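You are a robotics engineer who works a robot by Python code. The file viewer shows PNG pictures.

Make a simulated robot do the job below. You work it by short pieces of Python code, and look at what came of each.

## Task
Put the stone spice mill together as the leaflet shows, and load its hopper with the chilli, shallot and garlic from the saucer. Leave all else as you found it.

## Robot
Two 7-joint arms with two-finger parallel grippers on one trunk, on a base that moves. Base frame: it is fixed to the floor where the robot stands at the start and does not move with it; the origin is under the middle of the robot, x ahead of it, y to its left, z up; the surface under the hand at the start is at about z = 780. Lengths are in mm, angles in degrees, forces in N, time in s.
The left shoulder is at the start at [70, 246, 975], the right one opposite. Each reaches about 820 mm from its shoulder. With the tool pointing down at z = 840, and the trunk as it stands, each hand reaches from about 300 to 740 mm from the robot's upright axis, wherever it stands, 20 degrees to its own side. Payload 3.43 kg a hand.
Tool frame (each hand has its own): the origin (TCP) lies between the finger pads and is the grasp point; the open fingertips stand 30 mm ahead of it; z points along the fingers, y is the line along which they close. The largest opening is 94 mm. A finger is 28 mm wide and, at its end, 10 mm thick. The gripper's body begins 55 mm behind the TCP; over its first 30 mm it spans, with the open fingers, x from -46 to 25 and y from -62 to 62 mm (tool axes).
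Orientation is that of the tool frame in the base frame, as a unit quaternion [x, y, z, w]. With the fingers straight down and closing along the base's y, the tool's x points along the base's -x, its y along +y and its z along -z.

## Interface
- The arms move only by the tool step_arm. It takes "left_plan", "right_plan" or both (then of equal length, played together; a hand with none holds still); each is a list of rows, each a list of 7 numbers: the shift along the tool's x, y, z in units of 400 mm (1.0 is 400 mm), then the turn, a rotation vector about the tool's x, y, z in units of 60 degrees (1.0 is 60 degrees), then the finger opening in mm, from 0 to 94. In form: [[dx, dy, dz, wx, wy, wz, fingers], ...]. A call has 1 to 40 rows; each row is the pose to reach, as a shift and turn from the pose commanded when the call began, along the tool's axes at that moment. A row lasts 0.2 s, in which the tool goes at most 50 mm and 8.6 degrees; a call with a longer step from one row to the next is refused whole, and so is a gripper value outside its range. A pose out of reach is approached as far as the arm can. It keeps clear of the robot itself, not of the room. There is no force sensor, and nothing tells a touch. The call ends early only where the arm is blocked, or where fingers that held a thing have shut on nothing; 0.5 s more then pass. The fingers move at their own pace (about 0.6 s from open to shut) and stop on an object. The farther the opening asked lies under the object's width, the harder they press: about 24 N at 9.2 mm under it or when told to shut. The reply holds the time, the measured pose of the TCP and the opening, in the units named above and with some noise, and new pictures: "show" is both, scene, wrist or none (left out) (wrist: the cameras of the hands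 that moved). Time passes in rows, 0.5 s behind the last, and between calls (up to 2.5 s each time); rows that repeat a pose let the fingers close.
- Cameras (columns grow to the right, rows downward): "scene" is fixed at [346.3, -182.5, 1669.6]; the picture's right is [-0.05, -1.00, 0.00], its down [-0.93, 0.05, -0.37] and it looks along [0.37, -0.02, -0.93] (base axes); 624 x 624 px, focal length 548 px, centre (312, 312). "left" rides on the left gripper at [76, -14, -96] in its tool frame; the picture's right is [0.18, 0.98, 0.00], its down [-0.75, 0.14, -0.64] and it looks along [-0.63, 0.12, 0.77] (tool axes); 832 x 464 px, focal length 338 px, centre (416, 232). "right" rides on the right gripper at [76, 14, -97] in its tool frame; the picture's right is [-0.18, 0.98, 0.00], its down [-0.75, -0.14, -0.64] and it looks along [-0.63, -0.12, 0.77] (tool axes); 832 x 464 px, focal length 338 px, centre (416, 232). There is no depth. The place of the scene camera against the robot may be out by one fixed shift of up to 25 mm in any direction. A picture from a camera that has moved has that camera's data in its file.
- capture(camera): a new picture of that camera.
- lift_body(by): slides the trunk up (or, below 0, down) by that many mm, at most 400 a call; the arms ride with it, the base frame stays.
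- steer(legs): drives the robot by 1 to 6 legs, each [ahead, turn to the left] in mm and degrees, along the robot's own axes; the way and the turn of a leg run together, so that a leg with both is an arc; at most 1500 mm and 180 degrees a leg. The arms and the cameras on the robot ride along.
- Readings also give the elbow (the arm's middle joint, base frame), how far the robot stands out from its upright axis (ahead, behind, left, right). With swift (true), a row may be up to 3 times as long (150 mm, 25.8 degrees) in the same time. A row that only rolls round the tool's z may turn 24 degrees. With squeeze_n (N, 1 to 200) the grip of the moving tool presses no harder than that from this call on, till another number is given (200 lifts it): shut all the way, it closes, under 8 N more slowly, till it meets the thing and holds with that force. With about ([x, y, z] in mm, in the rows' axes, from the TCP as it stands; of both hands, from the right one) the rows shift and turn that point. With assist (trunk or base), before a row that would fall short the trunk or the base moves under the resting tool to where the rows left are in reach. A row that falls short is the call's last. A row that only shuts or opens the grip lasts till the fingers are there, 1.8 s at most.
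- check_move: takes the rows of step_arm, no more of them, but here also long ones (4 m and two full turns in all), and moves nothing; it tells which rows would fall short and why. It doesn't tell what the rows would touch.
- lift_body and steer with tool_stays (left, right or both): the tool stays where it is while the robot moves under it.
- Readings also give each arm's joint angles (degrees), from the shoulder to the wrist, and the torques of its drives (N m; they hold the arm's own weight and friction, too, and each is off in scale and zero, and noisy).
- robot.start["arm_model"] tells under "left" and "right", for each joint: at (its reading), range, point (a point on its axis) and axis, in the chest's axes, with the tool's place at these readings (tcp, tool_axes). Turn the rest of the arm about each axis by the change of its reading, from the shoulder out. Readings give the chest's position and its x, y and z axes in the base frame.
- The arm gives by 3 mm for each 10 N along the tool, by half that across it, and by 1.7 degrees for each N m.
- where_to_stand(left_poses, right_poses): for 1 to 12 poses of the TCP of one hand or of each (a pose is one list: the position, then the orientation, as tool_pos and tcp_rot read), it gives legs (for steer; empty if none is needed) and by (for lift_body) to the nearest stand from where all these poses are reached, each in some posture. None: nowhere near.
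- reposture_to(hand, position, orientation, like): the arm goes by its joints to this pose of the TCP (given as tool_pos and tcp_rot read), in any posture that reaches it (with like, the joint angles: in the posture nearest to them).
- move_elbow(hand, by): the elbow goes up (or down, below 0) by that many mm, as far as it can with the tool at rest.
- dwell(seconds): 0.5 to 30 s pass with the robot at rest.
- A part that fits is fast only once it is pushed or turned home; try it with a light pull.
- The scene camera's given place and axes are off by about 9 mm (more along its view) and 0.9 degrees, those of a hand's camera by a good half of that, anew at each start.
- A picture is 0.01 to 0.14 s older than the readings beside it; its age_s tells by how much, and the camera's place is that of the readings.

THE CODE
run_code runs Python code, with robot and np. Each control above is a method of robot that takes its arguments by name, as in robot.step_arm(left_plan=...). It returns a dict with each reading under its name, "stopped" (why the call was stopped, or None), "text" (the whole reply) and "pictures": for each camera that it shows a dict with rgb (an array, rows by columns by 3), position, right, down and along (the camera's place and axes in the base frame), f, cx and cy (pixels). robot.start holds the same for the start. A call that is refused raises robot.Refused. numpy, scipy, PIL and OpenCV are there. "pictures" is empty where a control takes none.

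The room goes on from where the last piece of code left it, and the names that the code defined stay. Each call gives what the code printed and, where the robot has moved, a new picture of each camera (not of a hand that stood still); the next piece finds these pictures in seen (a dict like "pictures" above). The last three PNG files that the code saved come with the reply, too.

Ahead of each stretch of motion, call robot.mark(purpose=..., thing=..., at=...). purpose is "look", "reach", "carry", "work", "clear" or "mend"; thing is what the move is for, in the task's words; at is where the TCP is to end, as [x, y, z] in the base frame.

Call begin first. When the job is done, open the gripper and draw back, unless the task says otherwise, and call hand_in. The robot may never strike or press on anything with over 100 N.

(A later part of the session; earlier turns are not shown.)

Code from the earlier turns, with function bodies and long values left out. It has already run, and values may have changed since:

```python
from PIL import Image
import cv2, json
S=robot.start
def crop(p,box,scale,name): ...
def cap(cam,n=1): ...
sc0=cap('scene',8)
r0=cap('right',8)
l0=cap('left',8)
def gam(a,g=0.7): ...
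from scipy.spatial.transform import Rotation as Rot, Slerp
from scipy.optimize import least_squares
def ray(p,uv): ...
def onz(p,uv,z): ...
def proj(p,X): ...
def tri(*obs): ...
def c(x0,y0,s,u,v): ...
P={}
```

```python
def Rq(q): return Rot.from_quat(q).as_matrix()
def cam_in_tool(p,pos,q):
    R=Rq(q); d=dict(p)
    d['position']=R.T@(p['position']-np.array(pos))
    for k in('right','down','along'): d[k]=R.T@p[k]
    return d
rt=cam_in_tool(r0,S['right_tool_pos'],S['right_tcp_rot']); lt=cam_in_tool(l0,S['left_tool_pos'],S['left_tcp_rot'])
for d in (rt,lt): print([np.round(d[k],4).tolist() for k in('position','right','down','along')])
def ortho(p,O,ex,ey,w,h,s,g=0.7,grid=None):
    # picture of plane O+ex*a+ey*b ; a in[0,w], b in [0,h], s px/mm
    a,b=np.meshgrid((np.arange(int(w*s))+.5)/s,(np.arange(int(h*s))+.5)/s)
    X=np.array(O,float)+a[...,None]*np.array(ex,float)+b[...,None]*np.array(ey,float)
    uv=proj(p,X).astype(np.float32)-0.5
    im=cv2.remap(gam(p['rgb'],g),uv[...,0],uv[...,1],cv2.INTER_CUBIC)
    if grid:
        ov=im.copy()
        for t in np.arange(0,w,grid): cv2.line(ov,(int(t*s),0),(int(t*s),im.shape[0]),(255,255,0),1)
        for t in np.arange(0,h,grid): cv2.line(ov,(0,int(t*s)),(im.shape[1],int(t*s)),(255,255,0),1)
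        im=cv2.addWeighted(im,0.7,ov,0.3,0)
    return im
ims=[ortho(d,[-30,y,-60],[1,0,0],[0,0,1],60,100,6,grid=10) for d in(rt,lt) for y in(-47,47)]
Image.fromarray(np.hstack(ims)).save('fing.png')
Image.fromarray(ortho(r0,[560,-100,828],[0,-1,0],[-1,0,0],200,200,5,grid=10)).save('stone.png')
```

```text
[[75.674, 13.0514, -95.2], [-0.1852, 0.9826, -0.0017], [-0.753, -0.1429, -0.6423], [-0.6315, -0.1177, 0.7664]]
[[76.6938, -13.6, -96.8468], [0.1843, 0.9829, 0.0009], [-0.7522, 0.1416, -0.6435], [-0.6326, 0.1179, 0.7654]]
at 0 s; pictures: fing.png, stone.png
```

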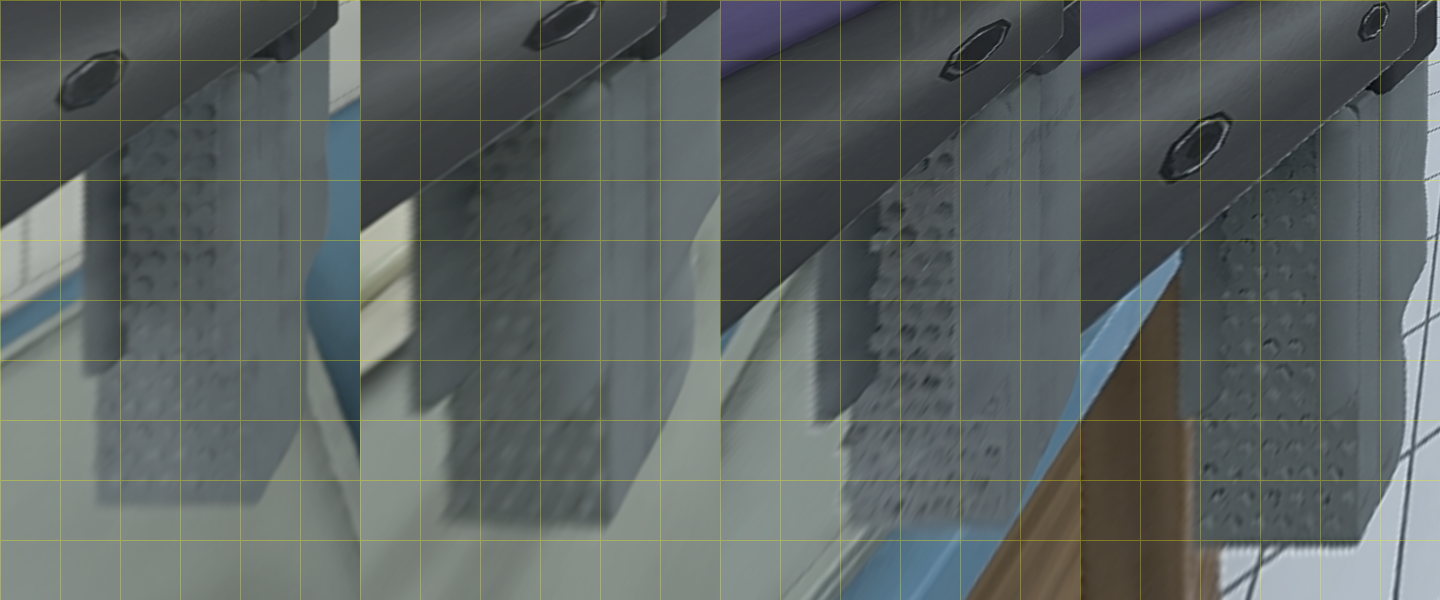

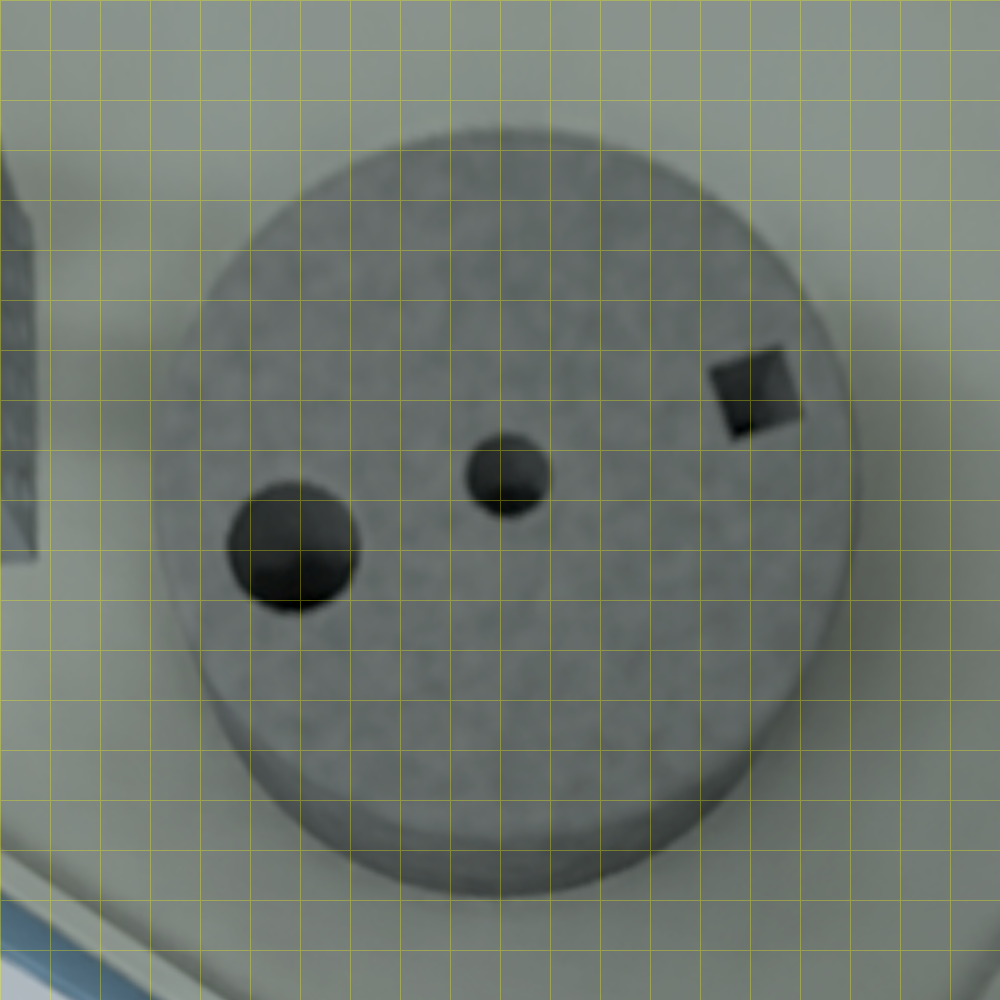

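```python
for i in range(4):
    r=robot.capture(camera='left'); p=r['pictures']['left']
    print(r.keys() if i==0 else '',p['position'],np.round(p['along'],4).tolist(),p['age_s'])
for uv in [(1,358),(130,431),(263,506)]: print('edge',onz(sc0,uv,775))
for uv in [(74.3,382),(209,204),(474,344)]: print('tray',onz(sc0,uv,793))
for uv in [(200,564),(281,558),(150,622)]: print('robotbase',onz(sc0,uv,300),onz(sc0,uv,150))
dn=[0,1,0,0]
print(robot.where_to_stand(left_poses=[[620,95,860]+dn,[780,-157,815]+dn,[350,-463,900]+dn,[350,-463,1050]+dn]))
print([m for m in dir(robot) if not m.startswith('_')])
crop(gam(l0['rgb']),(0,0,832,464),2,'l.png')
crop(gam(sc0['rgb']),(0,330,400,624),3.5,'s.png')
```

```text
dict_keys(['stopped', 'text', 'taken', 'pictures']) [ 375.2  218.2 1056.7] [0.6311, 0.1179, -0.7667] 0.025
 [ 375.2  218.2 1056.7] [0.6311, 0.1179, -0.7667] 0.025
 [ 375.2  218.2 1056.7] [0.6311, 0.1179, -0.7667] 0.025
 [ 375.2  218.2 1056.7] [0.6311, 0.1179, -0.7667] 0.025
edge [641.85 330.3  775.  ]
edge [506.88 103.35 775.  ]
edge [ 381.09 -108.81  775.  ]
tray [588.27 193.97 793.  ]
tray [916.37 -20.89 793.  ]
tray [ 618.18 -469.45  793.  ]
robotbase [282.8   75.91 300.  ] [275.84 104.22 150.  ]
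robotbase [ 285.42 -108.37  300.  ] [ 278.75 -100.25  150.  ]
robotbase [172.45 183.1  300.  ] [153.41 223.14 150.  ]
{'stopped': None, 'text': 'legs: [[0.0, -56.3], [270.4, 0.0], [0.0, 26.3]]\nby: 100.0', 'legs': [[0.0, -56.3], [270.4, 0.0], [0.0, 26.3]], 'by': 100.0, 'pictures': {}}
['Refused', 'start']
at 0 s; pictures: scene, l.png, s.png
```

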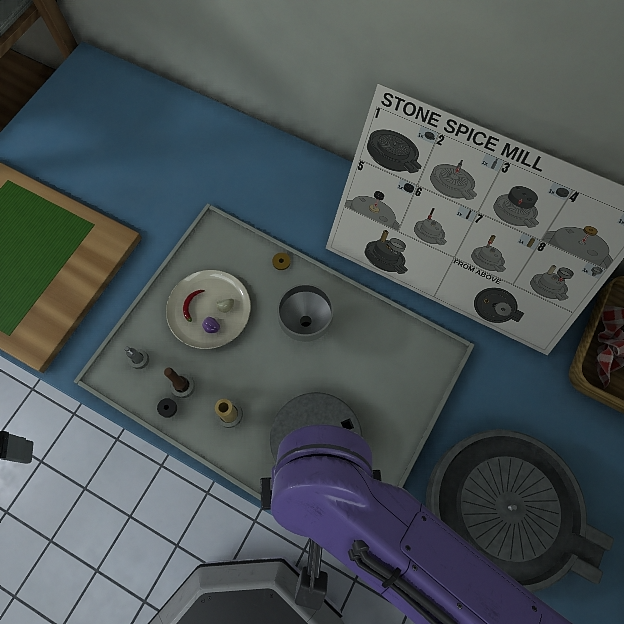

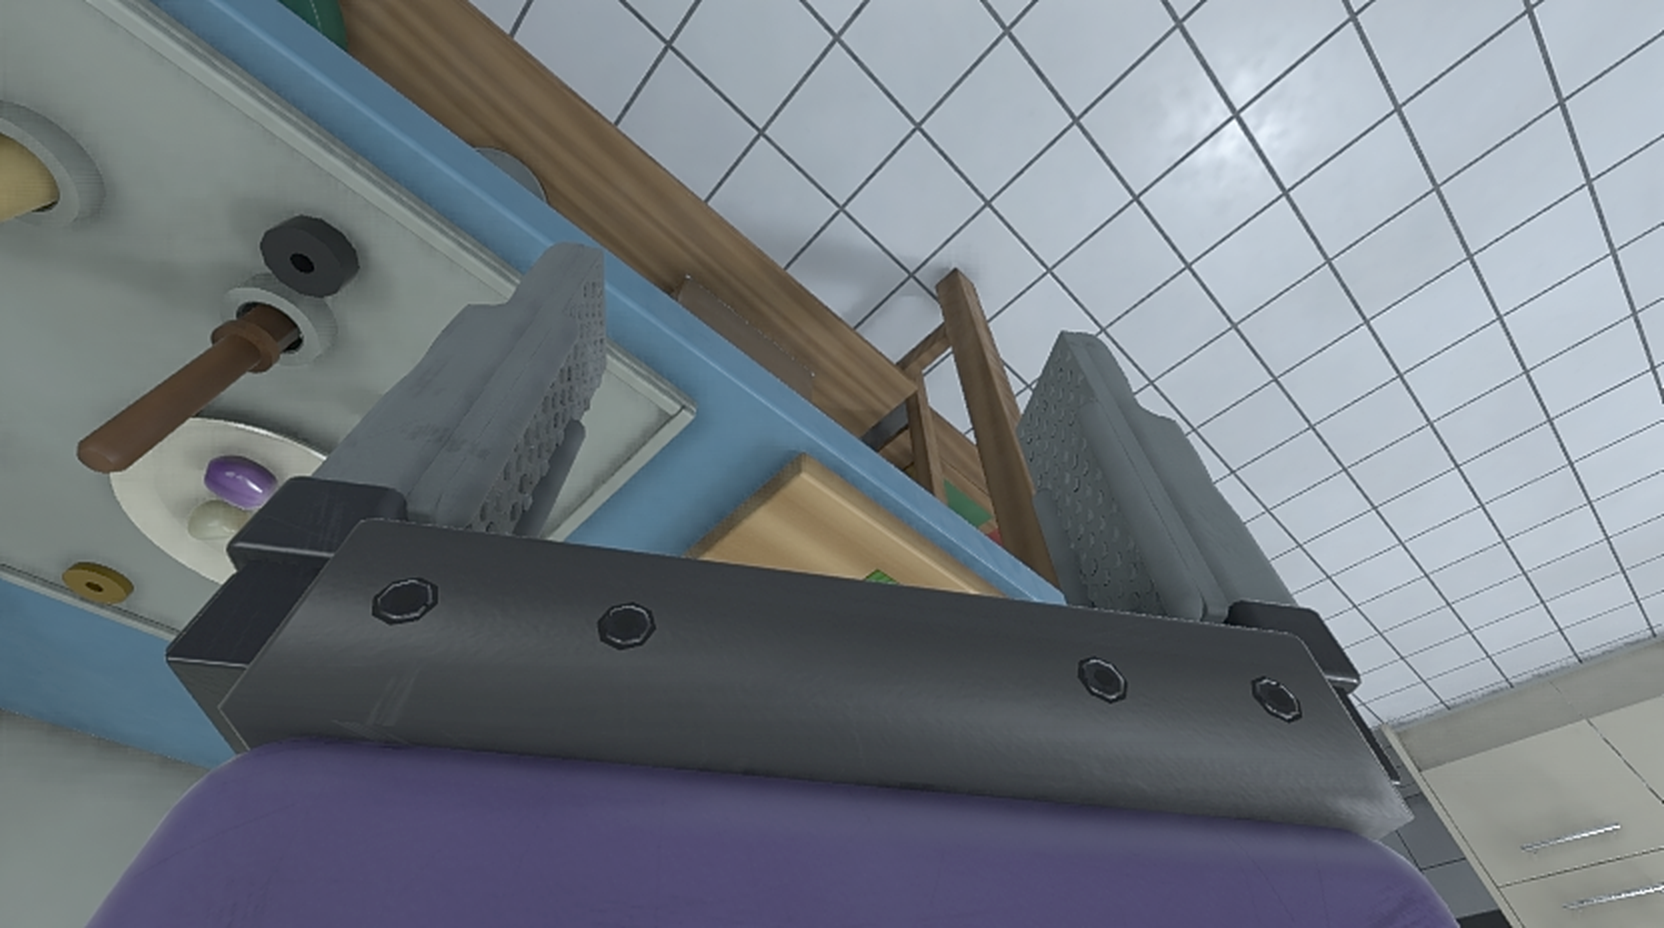

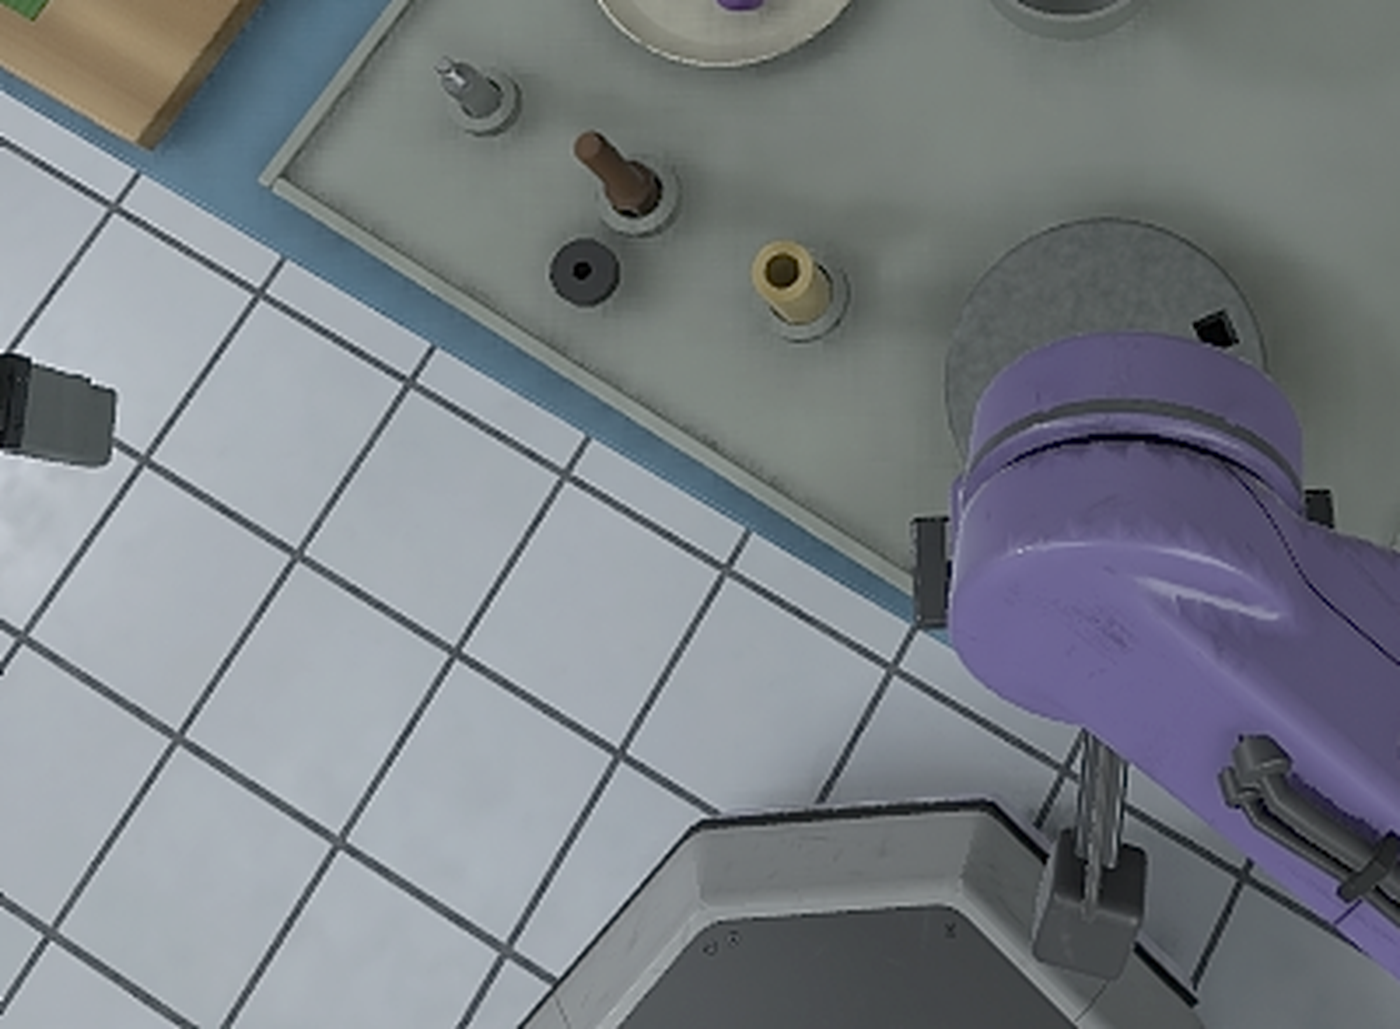

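```python
from scipy import ndimage as ndi
def ridge_pts(p,poly,sig=1.2,thr=2.0):
    g=p['rgb'].astype(float).mean(2)
    gx=ndi.gaussian_filter(g,sig,order=(0,1));gy=ndi.gaussian_filter(g,sig,order=(1,0))
    gxx=ndi.gaussian_filter(g,sig,order=(0,2));gyy=ndi.gaussian_filter(g,sig,order=(2,0));gxy=ndi.gaussian_filter(g,sig,order=(1,1))
    lam=(gxx+gyy)/2+np.sqrt(((gxx-gyy)/2)**2+gxy**2); l2=gxx+gyy-lam
    th=0.5*np.arctan2(2*gxy,gxx-gyy);nx,ny=np.cos(th),np.sin(th)
    t=-(gx*nx+gy*ny)/np.maximum(lam,1e-6)
    m=np.zeros(g.shape,np.uint8); cv2.fillPoly(m,[np.int32(poly)],1)
    ok=(m>0)&(lam>thr)&(abs(t*nx)<=.5)&(abs(t*ny)<=.5)&(abs(l2)<0.25*lam)
    y,x=np.nonzero(ok)
    return np.stack([x+.5+(t*nx)[ok],y+.5+(t*ny)[ok]],1),np.stack([nx[ok],ny[ok]],1)
fl={'l':(l0,ridge_pts(l0,[(262,3),(828,3),(828,300),(700,350),(640,270),(590,190),(530,155),(485,120),(440,150)])),
    's':(sc0,ridge_pts(sc0,[(3,368),(255,515),(265,550),(190,555),(140,620),(3,620),(3,475),(40,475),(40,425),(3,420)])),
    'r':(r0,ridge_pts(r0,[(480,3),(828,3),(828,170)],thr=1.0))}
def rays(p,uv):
    d=p['along']+np.outer((uv[:,0]-p['cx'])/p['f'],p['right'])+np.outer((uv[:,1]-p['cy'])/p['f'],p['down']);return d
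def onzs(p,uv,z):
    d=rays(p,np.asarray(uv,float)); return p['position']+d*((z-p['position'][2])/d[:,2])[:,None]
a=np.radians(-30); ex=np.array([np.cos(a),np.sin(a),0]); ey=np.array([-np.sin(a),np.cos(a),0])
im=np.full((1000,1500,3),255,np.uint8)
for (k,(p,(uv,n))),col in zip(fl.items(),[(255,0,0),(0,150,0),(0,0,255)]):
    X=onzs(p,uv,0); print(k,len(uv))
    for x in X: cv2.circle(im,(int(1450-x@ey*.45),int(300-x@ex*.45)),1,col,-1)
Image.fromarray(im).save('grid.png')
```

```text
l 4683
s 1414
r 1095
at 0 s; pictures: grid.png
```

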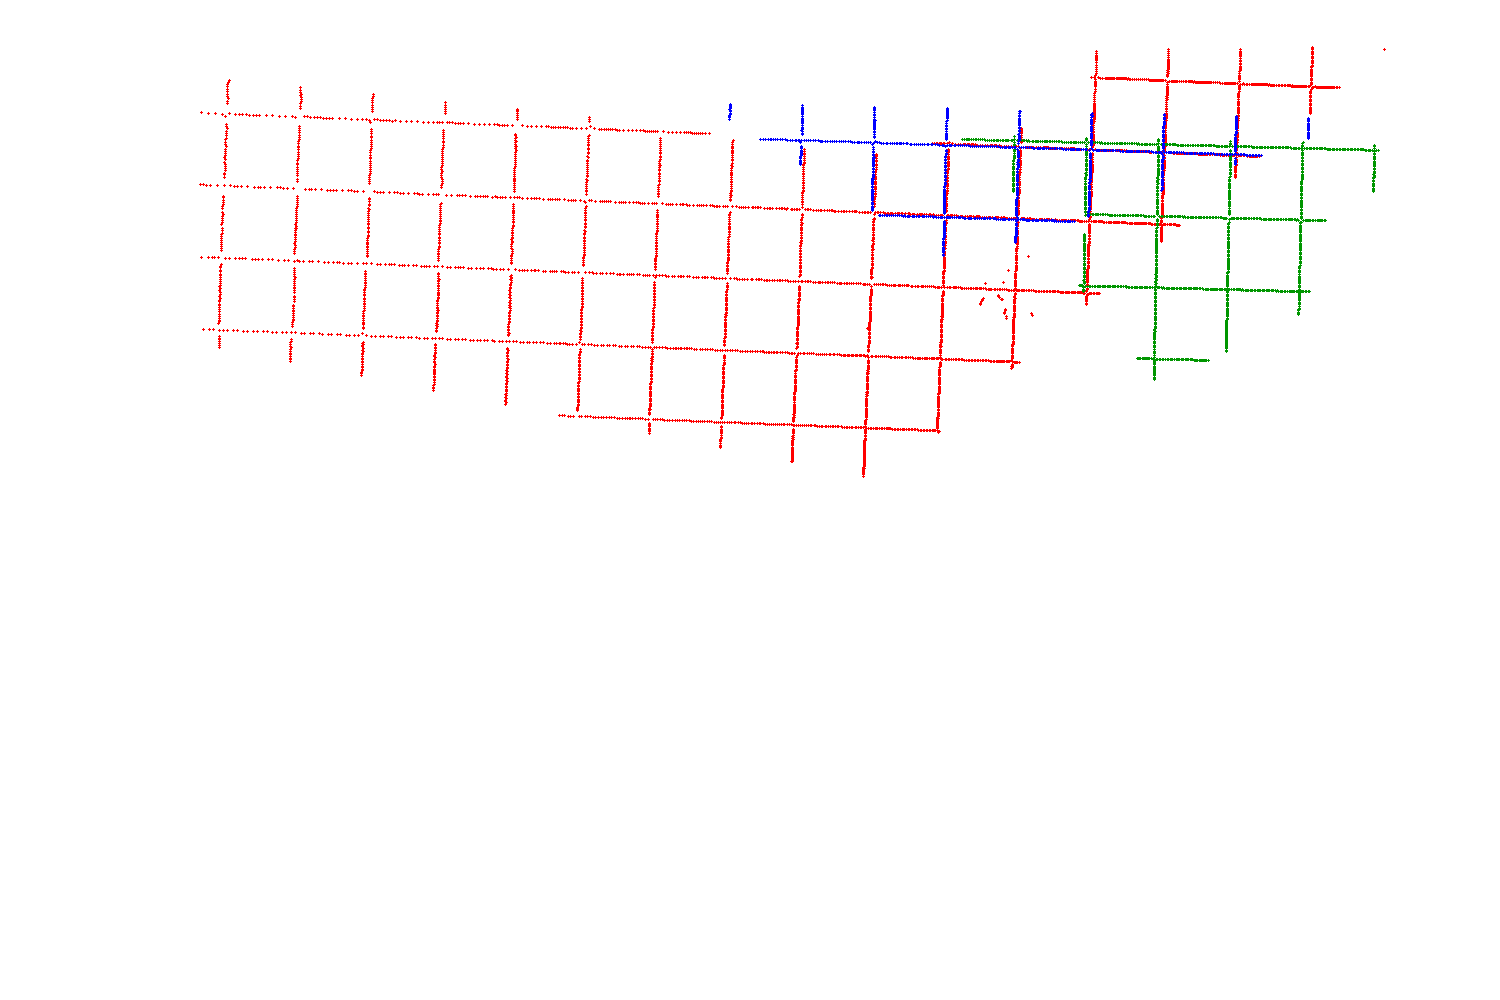

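```python
def tiles(items,half=14,s=12,cols=4,name='t.png',g=0.7,norm=True):
    # items: (picture,(u,v)) ; draws a cross at (u,v)
    out=[]
    for it in items:
        p,(u,v)=it[0],it[1]
        n=int(2*half*s); a,b=np.meshgrid((np.arange(n)+.5)/s-half,(np.arange(n)+.5)/s-half)
        im=cv2.remap(gam(p['rgb'],g),(a+u-.5).astype(np.float32),(b+v-.5).astype(np.float32),cv2.INTER_CUBIC)
        if norm:
            lo,hi=np.percentile(im,[0.5,99.5]); im=np.clip((im-lo)/(hi-lo+1e-6)*255,0,255).astype(np.uint8)
        im=np.ascontiguousarray(im); m=n//2
        cv2.drawMarker(im,(m,m),(255,0,0),cv2.MARKER_CROSS,14,1)
        if len(it)>2:
            for q in np.asarray(it[2]).reshape(-1,2): cv2.circle(im,(int(m+(q[0]-u)*s),int(m+(q[1]-v)*s)),1,(0,255,0),-1)
        cv2.putText(im,'%.1f %.1f'%(u,v),(3,14),0,0.45,(255,255,0),1); out.append(im)
    while len(out)%cols: out.append(np.zeros_like(out[0]))
    Image.fromarray(np.vstack([np.hstack(out[i:i+cols]) for i in range(0,len(out),cols)])).save(name)
tc={'right':[proj(rt,x) for x in ([13,-47,24],[-13.8,-47,24],[11.7,47,27.5],[-15.8,47,27.1])],
    'left':[proj(lt,x) for x in ([18,-47,27.5],[-8.3,-47,27.5],[16.7,47,30.8],[-10.3,47,30.8])]}
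bolts={'right':[(183.5,392.5),(274,383.5),(522.5,358.5),(639.5,346.5)],'left':[(202.5,300.3),(313.3,313),(551.3,339.5),(638.3,349)]}
tiles([(r0,x) for x in tc['right']]+[(l0,x) for x in tc['left']]+[(r0,x) for x in bolts['right']]+[(l0,x) for x in bolts['left']],half=20,s=9)
```

```text
at 0 s; pictures: t.png
```

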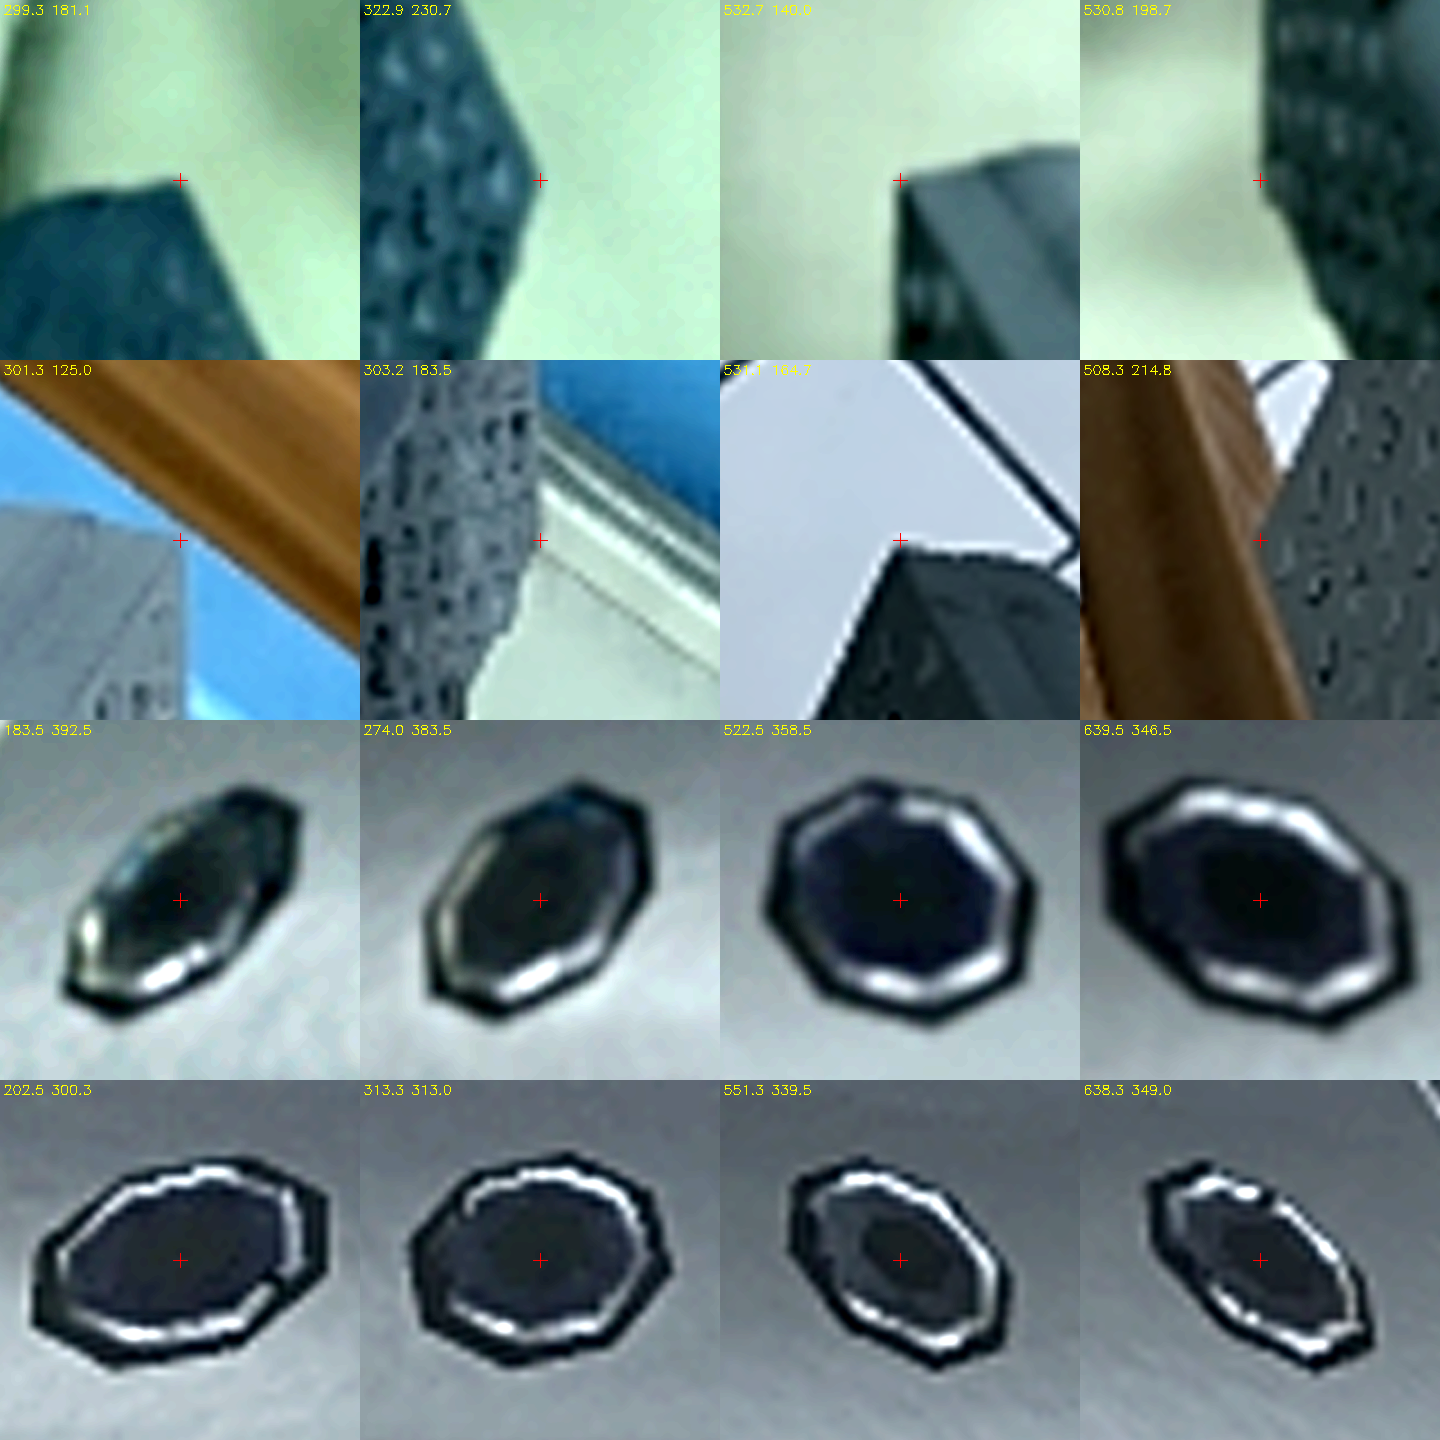

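```python
tc={'right':np.array([(299.6,180.9),(322.8,229.8),(532.4,140.0),(531.0,200.3)]),
    'left':np.array([(301.6,124.6),(303.0,184.5),(530.9,165.0),(508.1,214.3)])}
bolts={'right':np.array([(183.7,392.9),(274,383.7),(522.5,358.5),(639.4,346.6)]),'left':np.array([(202.5,300.5),(313.3,313),(551.3,339.6),(638.3,349.6)])}
def orth(M):
    U,_,V=np.linalg.svd(M); return U@V
def camR(p): return orth(np.stack([p['right'],p['down'],p['along']],1))
NOM={'left':(np.array([76.,-14,-96]),camR(lt)),'right':(np.array([76.,14,-97]),camR(rt)),'scene':(sc0['position'].copy(),camR(sc0))}
V={}   # views
def addview(name,cam,p,pos=None,R=None,sp=0.6,sr=0.1):
    V[name]=dict(cam=cam,p=p,pos=None if pos is None else np.array(pos,float),R=R,sp=sp,sr=sr)
addview('s0','scene',sc0)
addview('l0','left',l0,[451.4,231.9,960.4],Rq(S['left_tcp_rot']))
addview('r0','right',r0,[373.3,-200.1,1020.6],Rq(S['right_tcp_rot']))
nm={id(sc0):'s0',id(r0):'r0',id(l0):'l0'}
OBS={k:[(nm[id(p)],np.array(uv),(0.3 if k in('cap','washer','sq') else 0.8)) for p,uv in v] for k,v in P.items()}
FLO={'l0':fl['l'][1][0][::6],'s0':fl['s'][1][0][::3],'r0':fl['r'][1][0][::3]}
X={'he_left':np.zeros(6),'he_right':np.zeros(6),'he_scene':np.zeros(6),'fs':np.zeros(3),
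   'grid':np.array([-32.3,160.,0,0]),'fing':np.array([13.5,47,30.]),'bolt':np.array([25.,-70,20,38])}
def view(name,X=None):
    X=X or globals()['X']; v=V[name]; cam=v['cam']; t,R=NOM[cam]; h=X['he_'+cam]
    t=t+h[:3]; R=Rot.from_rotvec(np.radians(h[3:])).as_matrix()@R
    d=dict(v['p'])
    if cam!='scene':
        e=X.get('v_'+name,np.zeros(6)); Rt=Rot.from_rotvec(np.radians(e[3:])).as_matrix()@v['R']
        d['tpos']=v['pos']+e[:3]; d['tR']=Rt
        t=d['tpos']+Rt@t; R=Rt@R
    d.update(position=t,right=R[:,0],down=R[:,1],along=R[:,2],f=v['p']['f']*(1+X['fs'][['left','right','scene'].index(cam)]/100)); return d
def toolview(cam,p,X=None):
    X=X or globals()['X']; t,R=NOM[cam]; h=X['he_'+cam]; R=Rot.from_rotvec(np.radians(h[3:])).as_matrix()@R
    d=dict(p); d.update(position=t+h[:3],right=R[:,0],down=R[:,1],along=R[:,2],f=p['f']*(1+X['fs'][['left','right'].index(cam)]/100)); return d
def floor_res(p,uv,g):
    a=np.radians(g[0]); out=[]
    W=onzs(p,uv,0);Wu=onzs(p,uv+[1,0],0)-W;Wv=onzs(p,uv+[0,1],0)-W
    for e,ph in((np.array([np.cos(a),np.sin(a),0]),g[2]),(np.array([-np.sin(a),np.cos(a),0]),g[3])):
        s=(W@e-ph+g[1]/2)%g[1]-g[1]/2; out.append(s/np.hypot(Wu@e,Wv@e))
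    return np.where(abs(out[0])<abs(out[1]),out[0],out[1])
a=np.radians(-32.3);W=onzs(l0,FLO['l0'],0)
for i,e in enumerate(([np.cos(a),np.sin(a),0],[-np.sin(a),np.cos(a),0])): X['grid'][2+i]=np.angle(np.exp(2j*np.pi*(W@e)/160).sum())*160/2/np.pi
EXTRA=[]
def resid(X,parts=False):
    vw={n:view(n,X) for n in V if n in USED}; r={}
    r['prior']=np.concatenate([X['he_left']/[3,3,3,.4,.4,.4],X['he_right']/[3,3,3,.4,.4,.4],X['he_scene']/[12,12,15,.6,.6,.6],X['fs']/0.3,(X['fing']-[13.7,47,30])/[.5,.2,.7]])
    for n in V:
        if 'v_'+n in X: r['v_'+n]=X['v_'+n]/([V[n]['sp']]*3+[V[n]['sr']]*3)
    w,h,z=X['fing']; bx,bz,b1,b2=X['bolt']
    for cam in('left','right'):
        tv=toolview(cam,l0,X)
        r['tc'+cam]=((proj(tv,[[w,-h,z],[-w,-h,z],[w,h,z],[-w,h,z]])-tc[cam])/np.array([[.4,.4],[.4,1],[.4,.4],[.4,1]])).ravel()
        r['b'+cam]=(proj(tv,[[bx,-b2,bz],[bx,-b1,bz],[bx,b1,bz],[bx,b2,bz]])-bolts[cam]).ravel()/0.7
    for n,uv in FLO.items(): r['f'+n]=floor_res(vw[n],uv,X['grid'])/0.5
    for k,o in OBS.items(): r['p_'+k]=np.concatenate([(proj(vw[n],X['p_'+k])-uv)/s for n,uv,s in o])
    for i,f in enumerate(EXTRA): r['x%d'%i]=np.atleast_1d(f(X,vw))
    return r if parts else np.concatenate(list(r.values()))
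def solve(show=True):
    global X,USED,SD
    USED=set(FLO)|{n for o in OBS.values() for n,_,_ in o}|set(XUSED)
    for n in USED:
        if V[n]['cam']!='scene': X.setdefault('v_'+n,np.zeros(6))
    for k in [k for k in X if k.startswith('p_') and k[2:] not in OBS]: del X[k]
    for k,o in OBS.items():
        if 'p_'+k not in X: X['p_'+k]=tri(*[(view(n),uv) for n,uv,_ in o])[0]
    ks=list(X); sz=np.cumsum([0]+[len(X[k]) for k in ks]); un=lambda x:{k:x[sz[i]:sz[i+1]] for i,k in enumerate(ks)}
    s=least_squares(lambda x:resid(un(x)),np.concatenate([X[k] for k in ks]),loss='soft_l1',f_scale=2,x_scale='jac',max_nfev=40)
    X=un(s.x); SD=un(np.sqrt(np.abs(np.diag(np.linalg.pinv(s.jac.T@s.jac)))))
    if show:
        r=resid(X,True)
        for k in X: print(k,X[k],'+-',SD[k],('rms %.2f'%np.sqrt(np.mean(r[k]**2))) if k in r else '')
        print({k:round(float(np.sqrt(np.mean(np.clip(v,-6,6)**2))),2) for k,v in r.items() if k not in X})
XUSED=[]
solve()
```

```text
he_left [-2.93  1.03 -1.4   0.07  0.11 -0.05] +- [0.4  0.21 0.85 0.07 0.09 0.08] 
he_right [ 0.34  0.09  5.72 -0.02  0.19  0.33] +- [0.41 0.23 0.83 0.07 0.09 0.09] 
he_scene [ 3.25 -8.99  0.26  0.37  1.1  -0.71] +- [1.27 1.04 2.79 0.04 0.05 0.09] 
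fs [0.02 0.12 0.14] +- [0.1  0.17 0.21] 
grid [-32.26 159.67 -16.22   8.13] +- [0.08 0.15 1.08 0.94] 
fing [13.52 47.1  29.74] +- [0.15 0.2  0.68] 
bolt [ 24.03 -62.76  21.25  38.77] +- [0.5  0.82 0.23 0.4 ] 
v_r0 [ 0.03  0.2  -0.07  0.02 -0.01 -0.04] +- [0.54 0.55 0.55 0.07 0.08 0.09] rms 0.24
v_l0 [-0.04 -0.18  0.15  0.    0.01  0.06] +- [0.54 0.55 0.54 0.07 0.08 0.09] rms 0.29
p_cap [525.86  32.93 801.87] +- [0.62 0.56 0.88] rms 0.28
p_washer [ 775.03 -160.44  791.97] +- [0.95 0.93 0.95] rms 0.10
p_spin_top [611.53  84.8  850.49] +- [1.73 1.61 2.01] rms 0.15
p_peg_top [559.67   9.53 888.29] +- [1.04 1.06 1.21] rms 0.10
p_traycorner [580.03 188.75 789.78] +- [1.09 0.89 1.34] rms 0.86
p_sq [ 475.23 -249.33  829.62] +- [1.06 0.68 1.77] rms 0.09
p_stub [ 341.2  -467.49  861.74] +- [1.   2.01 2.19] rms 0.26
p_shallot [660.51 -37.57 797.43] +- [1.39 1.22 1.55] rms 0.12
{'prior': 0.72, 'tcleft': 0.67, 'bleft': 0.15, 'tcright': 0.92, 'bright': 0.25, 'fl0': 0.5, 'fs0': 0.09, 'fr0': 0.2}
at 0 s; pictures: none, as the robot has not moved
```

```python
def circ(cx,cy,z,r,a0=0,a1=360,n=72):
    t=np.radians(np.linspace(a0,a1,n,endpoint=(a1-a0)%360!=0)); return np.stack([cx+r*np.cos(t),cy+r*np.sin(t),np.full(n,z)],1)
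def overlay(p,box,s,curves,name=None,g=0.7,norm=True):
    x0,y0,x1,y1=box; a,b=np.meshgrid((np.arange(int((x1-x0)*s))+.5)/s+x0,(np.arange(int((y1-y0)*s))+.5)/s+y0)
    im=cv2.remap(gam(p['rgb'],g),(a-.5).astype(np.float32),(b-.5).astype(np.float32),cv2.INTER_CUBIC)
    if norm:
        lo,hi=np.percentile(im,[0.2,99.8]); im=np.clip((im-lo)/(hi-lo+1e-6)*255,0,255).astype(np.uint8)
    im=np.ascontiguousarray(im); cols=[(255,0,0),(0,255,0),(255,255,0),(0,255,255),(255,0,255),(255,128,0)]
    for i,C in enumerate(curves):
        for q in proj(p,np.reshape(C,(-1,3))): 
            if np.all(abs(q)<1e4): cv2.circle(im,(int((q[0]-x0)*s),int((q[1]-y0)*s)),1,cols[i%6],-1)
    if name: Image.fromarray(im).save(name)
    return im
def edges(p,C,rng=2.5,sign=0,minc=1.5,closed=True):
    # sub-pixel edges along the normals of the projected curve C
    uv=proj(p,C); t=np.gradient(uv,axis=0); t/=np.linalg.norm(t,axis=1)[:,None]; n=np.stack([t[:,1],-t[:,0]],1)
    if closed and np.sum(n*(uv-uv.mean(0)))<0: n=-n
    ss=np.arange(-rng,rng+.01,.1); Q=uv[:,None]+ss[None,:,None]*n[:,None]
    img=p['rgb'].astype(float); G=[]
    for ch in range(3):
        v=ndi.map_coordinates(ndi.gaussian_filter(img[...,ch],0.6),[Q[...,1]-.5,Q[...,0]-.5],order=3,mode='nearest'); G.append(np.gradient(v,.1,axis=1))
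    G=np.array(G); M=np.sqrt((G**2).mean(0)) if sign==0 else sign*G.mean(0)
    i=M.argmax(1); ok=(i>0)&(i<len(ss)-1)&(M.max(1)>minc)
    E=uv+ss[i][:,None]*n; H,Wd=img.shape[:2]; ok&=(E[:,0]>2)&(E[:,1]>2)&(E[:,0]<Wd-2)&(E[:,1]<H-2)
    return E[ok]
def cres(p,E,cx,cy,z,r):
    W=onzs(p,E,z); d=W[:,:2]-[cx,cy]; L=np.linalg.norm(d,axis=1); e=d/L[:,None]
    gu=((onzs(p,E+[1,0],z)-W)[:,:2]*e).sum(1); gv=((onzs(p,E+[0,1],z)-W)[:,:2]*e).sum(1)
    return (L-r)/np.hypot(gu,gv)
def fitc(items,c0,free=(1,1,0,1),rng=2.5,sign=0,it=3,ret=False,minc=1.5):
    # items: (picture,a0,a1)
    c0=np.array(c0,float); fr=np.array(free,bool)
    for k in range(it):
        Es=[edges(p,circ(*c0,a0,a1,60),rng if k==0 else min(rng,1.8),sign,minc) for p,a0,a1 in items]
        def f(x):
            cc=c0.copy();cc[fr]=x; return np.concatenate([cres(i[0],E,*cc) for i,E in zip(items,Es) if len(E)])
        s=least_squares(f,c0[fr],loss='cauchy',f_scale=0.3); c0[fr]=s.x
    return (c0,Es) if ret else (c0,round(float(np.median(abs(s.fun))),2),[len(E) for E in Es])
s_,r_,l_=view('s0'),view('r0'),view('l0')
print(onz(s_,c(410,410,5,506,494),843),onz(r_,(432.5,173),829.6))
overlay(s_,(410,410,624,610),5,[circ(341.2,-467.5,843,75),circ(341.2,-467.5,861.7,4),circ(341.2,-467.5,835,108),circ(341.2,-467.5,835,118)],'a.png')
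overlay(r_,(0,0,270,230),5,[circ(341.2,-467.5,843,75),circ(341.2,-467.5,861.7,4),circ(341.2,-467.5,835,108),circ(341.2,-467.5,835,118),circ(341.2,-467.5,843,4)],'b.png')
overlay(r_,(640,190,740,280),10,[circ(611.5,84.8,850.5,3.5),circ(611.5,84.8,831,8),circ(611.5,84.8,783,16),circ(611.5,84.8,795,16)],'c.png');
```

```text
[ 340.2  -468.99  843.  ] [ 459.35 -200.82  829.6 ]
at 0 s; pictures: a.png, b.png, c.png
```

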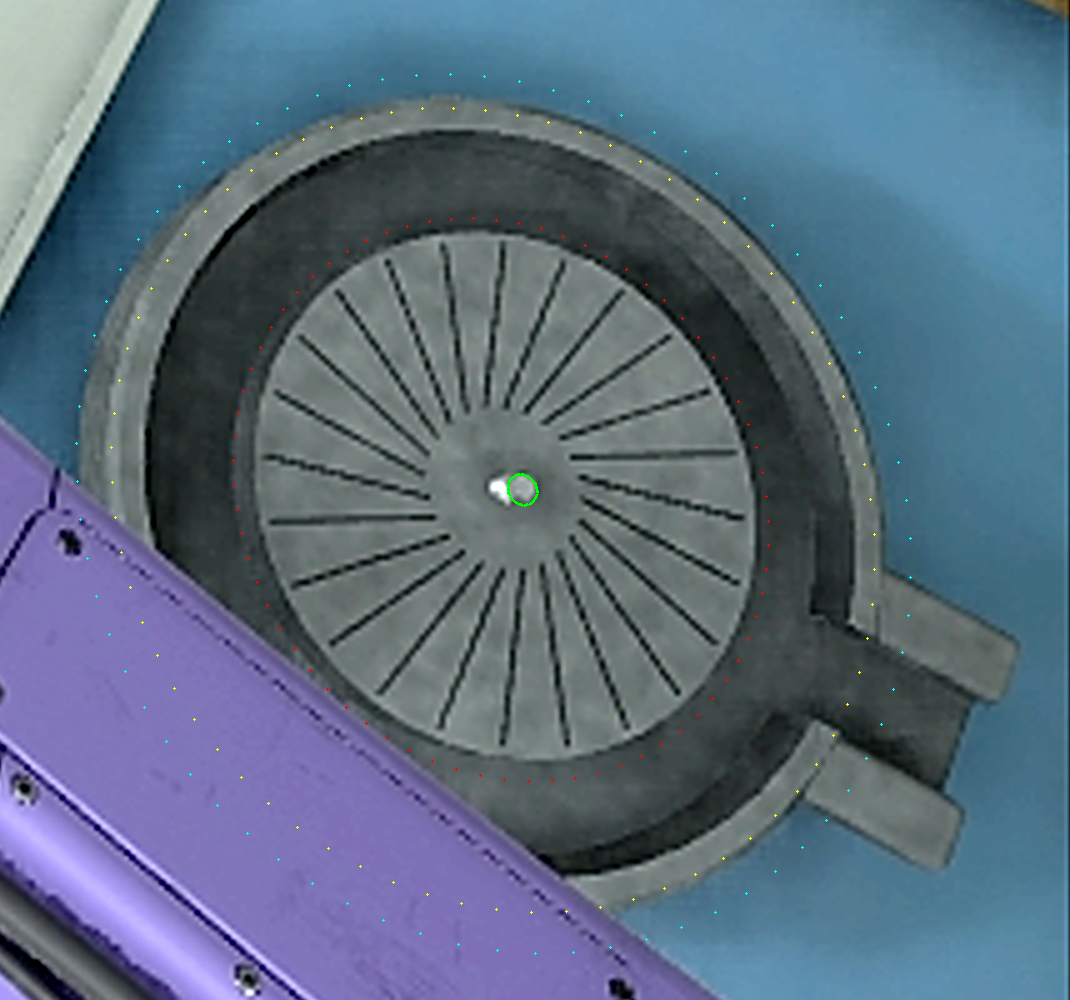

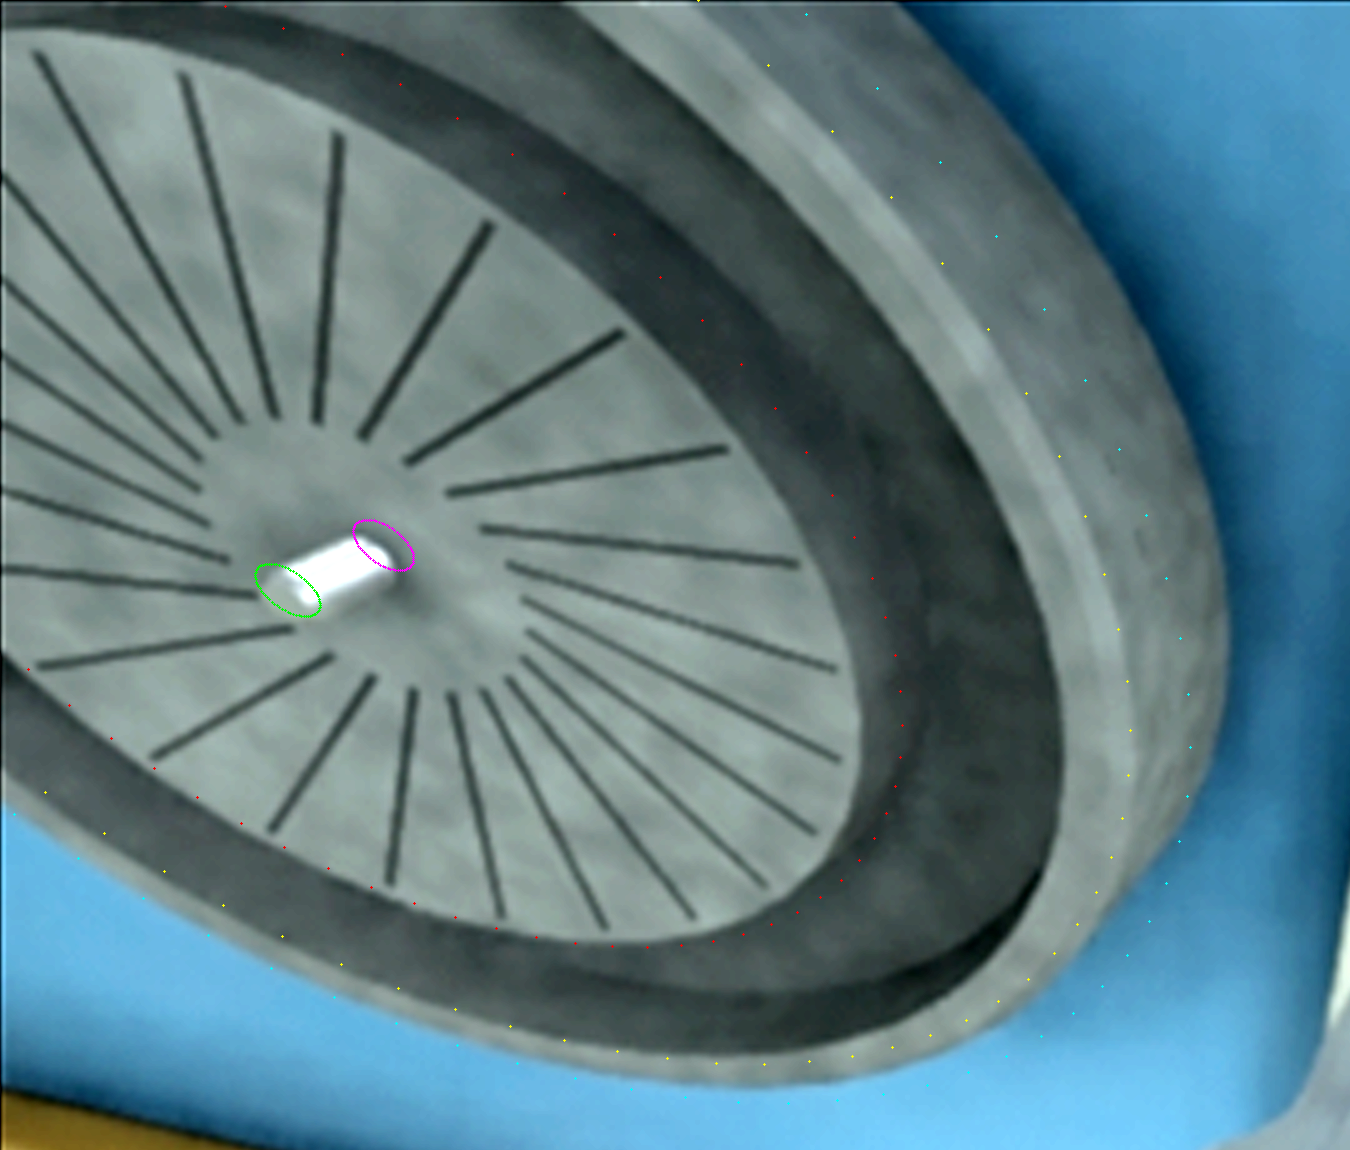

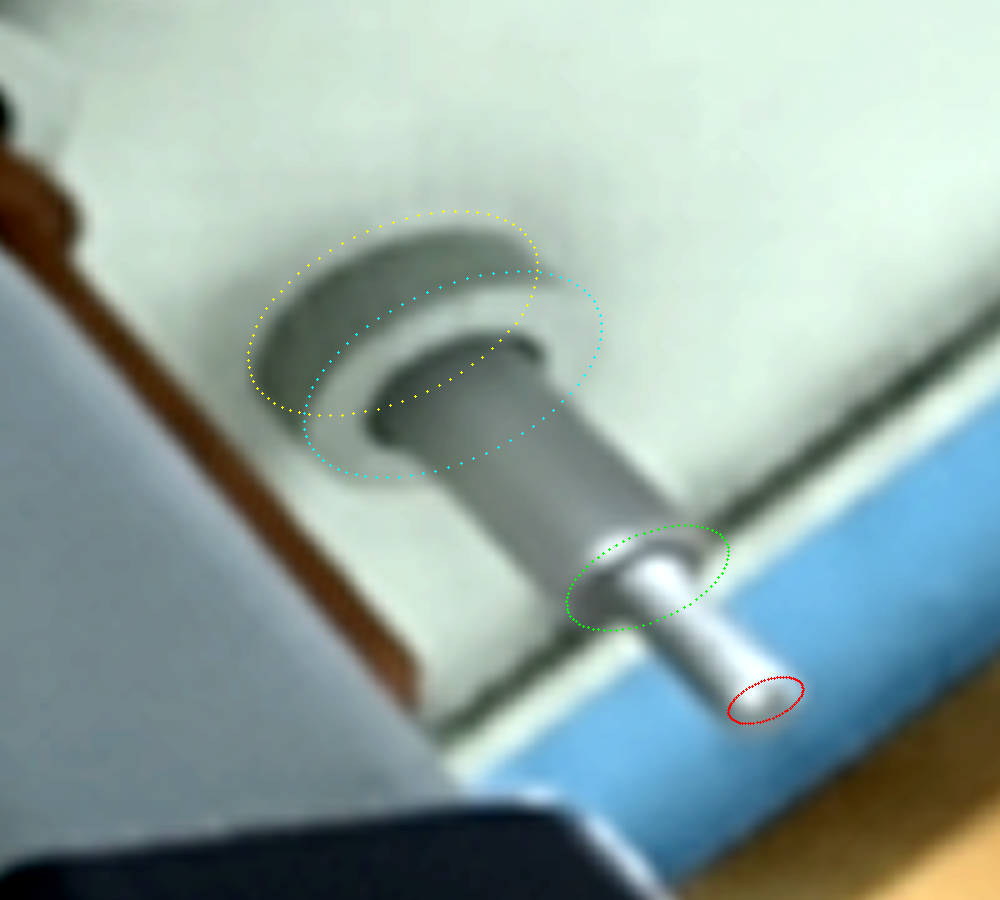

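```python
print('bed',fitc([(s_,0,360),(r_,-60,180)],[340.5,-468,845,70],(1,1,1,1),sign=-1,rng=3))
print('rim in',fitc([(s_,-90,90),(r_,-40,130)],[340.5,-468,842,101],(1,1,1,1),sign=1,rng=4))
print('stone',fitc([(s_,-70,90),(r_,-90,70)],[459.4,-200.8,829.6,70],(1,1,1,1),sign=1,rng=3))
print('stone bottom',fitc([(r_,130,230)],[459.4,-200.8,785,70],(0,0,1,0),sign=1,rng=3))
print('hole',fitc([(r_,0,360)],[459.4,-200.8,829.6,8.5],sign=1))
print('feed',fitc([(r_,0,360)],[445.4,-157.8,829.6,13],sign=1))
sp=(onz(s_,c(410,410,5,1010,675),842)+onz(s_,c(410,410,5,955,840),842))/2; print('spout',sp,np.degrees(np.arctan2(sp[1]+468,sp[0]-340.5)))
AM=S['arm_model']
def fk(hand,q,pts=False):
    m=AM[hand]; R=np.eye(3); t=np.zeros(3); out=[]
    for p,a,q0,qi in zip(m['point'],m['axis'],m['at'],q):
        p=np.array(p); a=np.array(a)/np.linalg.norm(a); out.append(R@p+t)
        Ri=Rot.from_rotvec(a*np.radians(qi-q0)).as_matrix(); t=R@(p-Ri@p)+t; R=R@Ri
    pos=R@np.array(m['tcp'])+t; RR=R@np.array(m['tool_axes']).T
    return (pos,RR,np.array(out)) if pts else (pos,RR)
for h in('left','right'):
    print(h,[ (e,round(float(np.linalg.norm(np.diff(fk(h,AM[h]['at'][:3]+[e]+AM[h]['at'][4:],True)[2][[1,5]],axis=0))))) for e in (2,10,20,30,45,60,90,120,144)])
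def Rz(a): return Rot.from_euler('z',a,degrees=True).as_matrix()
for hd,ah in((-45,0),(-45,50),(-52,50),(-40,60)):
    o=Rz(hd)@[ah,0,0]; print(hd,ah)
    for k,w in dict(spin=(611,85),stone=(459,-201),washer=(775,-160),cap=(526,33),hop=(660,-190),sauc=(700,-30),base=(340,-468)).items():
        q=Rz(-hd)@(np.array([*w,0])-o); print('  ',k,q[:2],'L',round(np.hypot(q[0]-70,q[1]-246)),'R',round(np.hypot(q[0]-70,q[1]+246)))
```

```text
bed (array([ 342.14, -467.  ,  847.93,   69.9 ]), 0.1, [60, 57])
rim in (array([ 342.28, -467.15,  842.67,   99.48]), 0.1, [60, 58])
stone (array([ 458.56, -200.71,  828.15,   69.94]), 0.1, [56, 60])
stone bottom (array([ 459.4 , -200.8 ,  786.34,   70.  ]), 0.1, [60])
hole (array([ 459.63, -200.88,  829.6 ,    8.28]), 0.09, [60])
feed (array([ 445.88, -158.89,  829.6 ,   12.97]), 0.09, [60])
spout [ 264.39 -586.71  842.  ] -122.66808407871149
left [(2, 625), (10, 627), (20, 625), (30, 618), (45, 599), (60, 571), (90, 484), (120, 365), (144, 253)]
right [(2, 625), (10, 627), (20, 625), (30, 618), (45, 599), (60, 571), (90, 484), (120, 365), (144, 253)]
-45 0
   spin [371.94 492.15] L 390 R 798
   stone [466.69 182.43] L 402 R 584
   washer [661.14 434.87] L 621 R 902
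   cap [348.6  395.27] L 316 R 699
   hop [601.04 332.34] L 538 R 785
   sauc [516.19 473.76] L 501 R 847
   base [571.34 -90.51] L 604 R 525
-45 50
   spin [321.94 492.15] L 352 R 780
   stone [416.69 182.43] L 352 R 551
   washer [611.14 434.87] L 573 R 870
   cap [298.6  395.27] L 273 R 681
   hop [551.04 332.34] L 489 R 752
   sauc [466.19 473.76] L 457 R 822
   base [521.34 -90.51] L 563 R 477
-52 50
   spin [259.19 533.81] L 344 R 802
   stone [390.98 237.95] L 321 R 581
   washer [553.22 512.2 ] L 552 R 899
   cap [247.83 434.81] L 259 R 704
   hop [506.06 403.11] L 463 R 782
   sauc [404.6  533.14] L 441 R 848
   base [528.11 -20.21] L 530 R 511
-40 60
   spin [353.42 457.86] L 354 R 759
   stone [420.81 141.06] L 366 R 522
   washer [636.53 375.59] L 581 R 841
   cap [321.73 363.39] L 278 R 659
   hop [567.72 278.69] L 499 R 723
   sauc [495.51 426.97] L 462 R 796
   base [ 501.28 -139.96] L 579 R 444
at 0 s; pictures: none, as the robot has not moved
```

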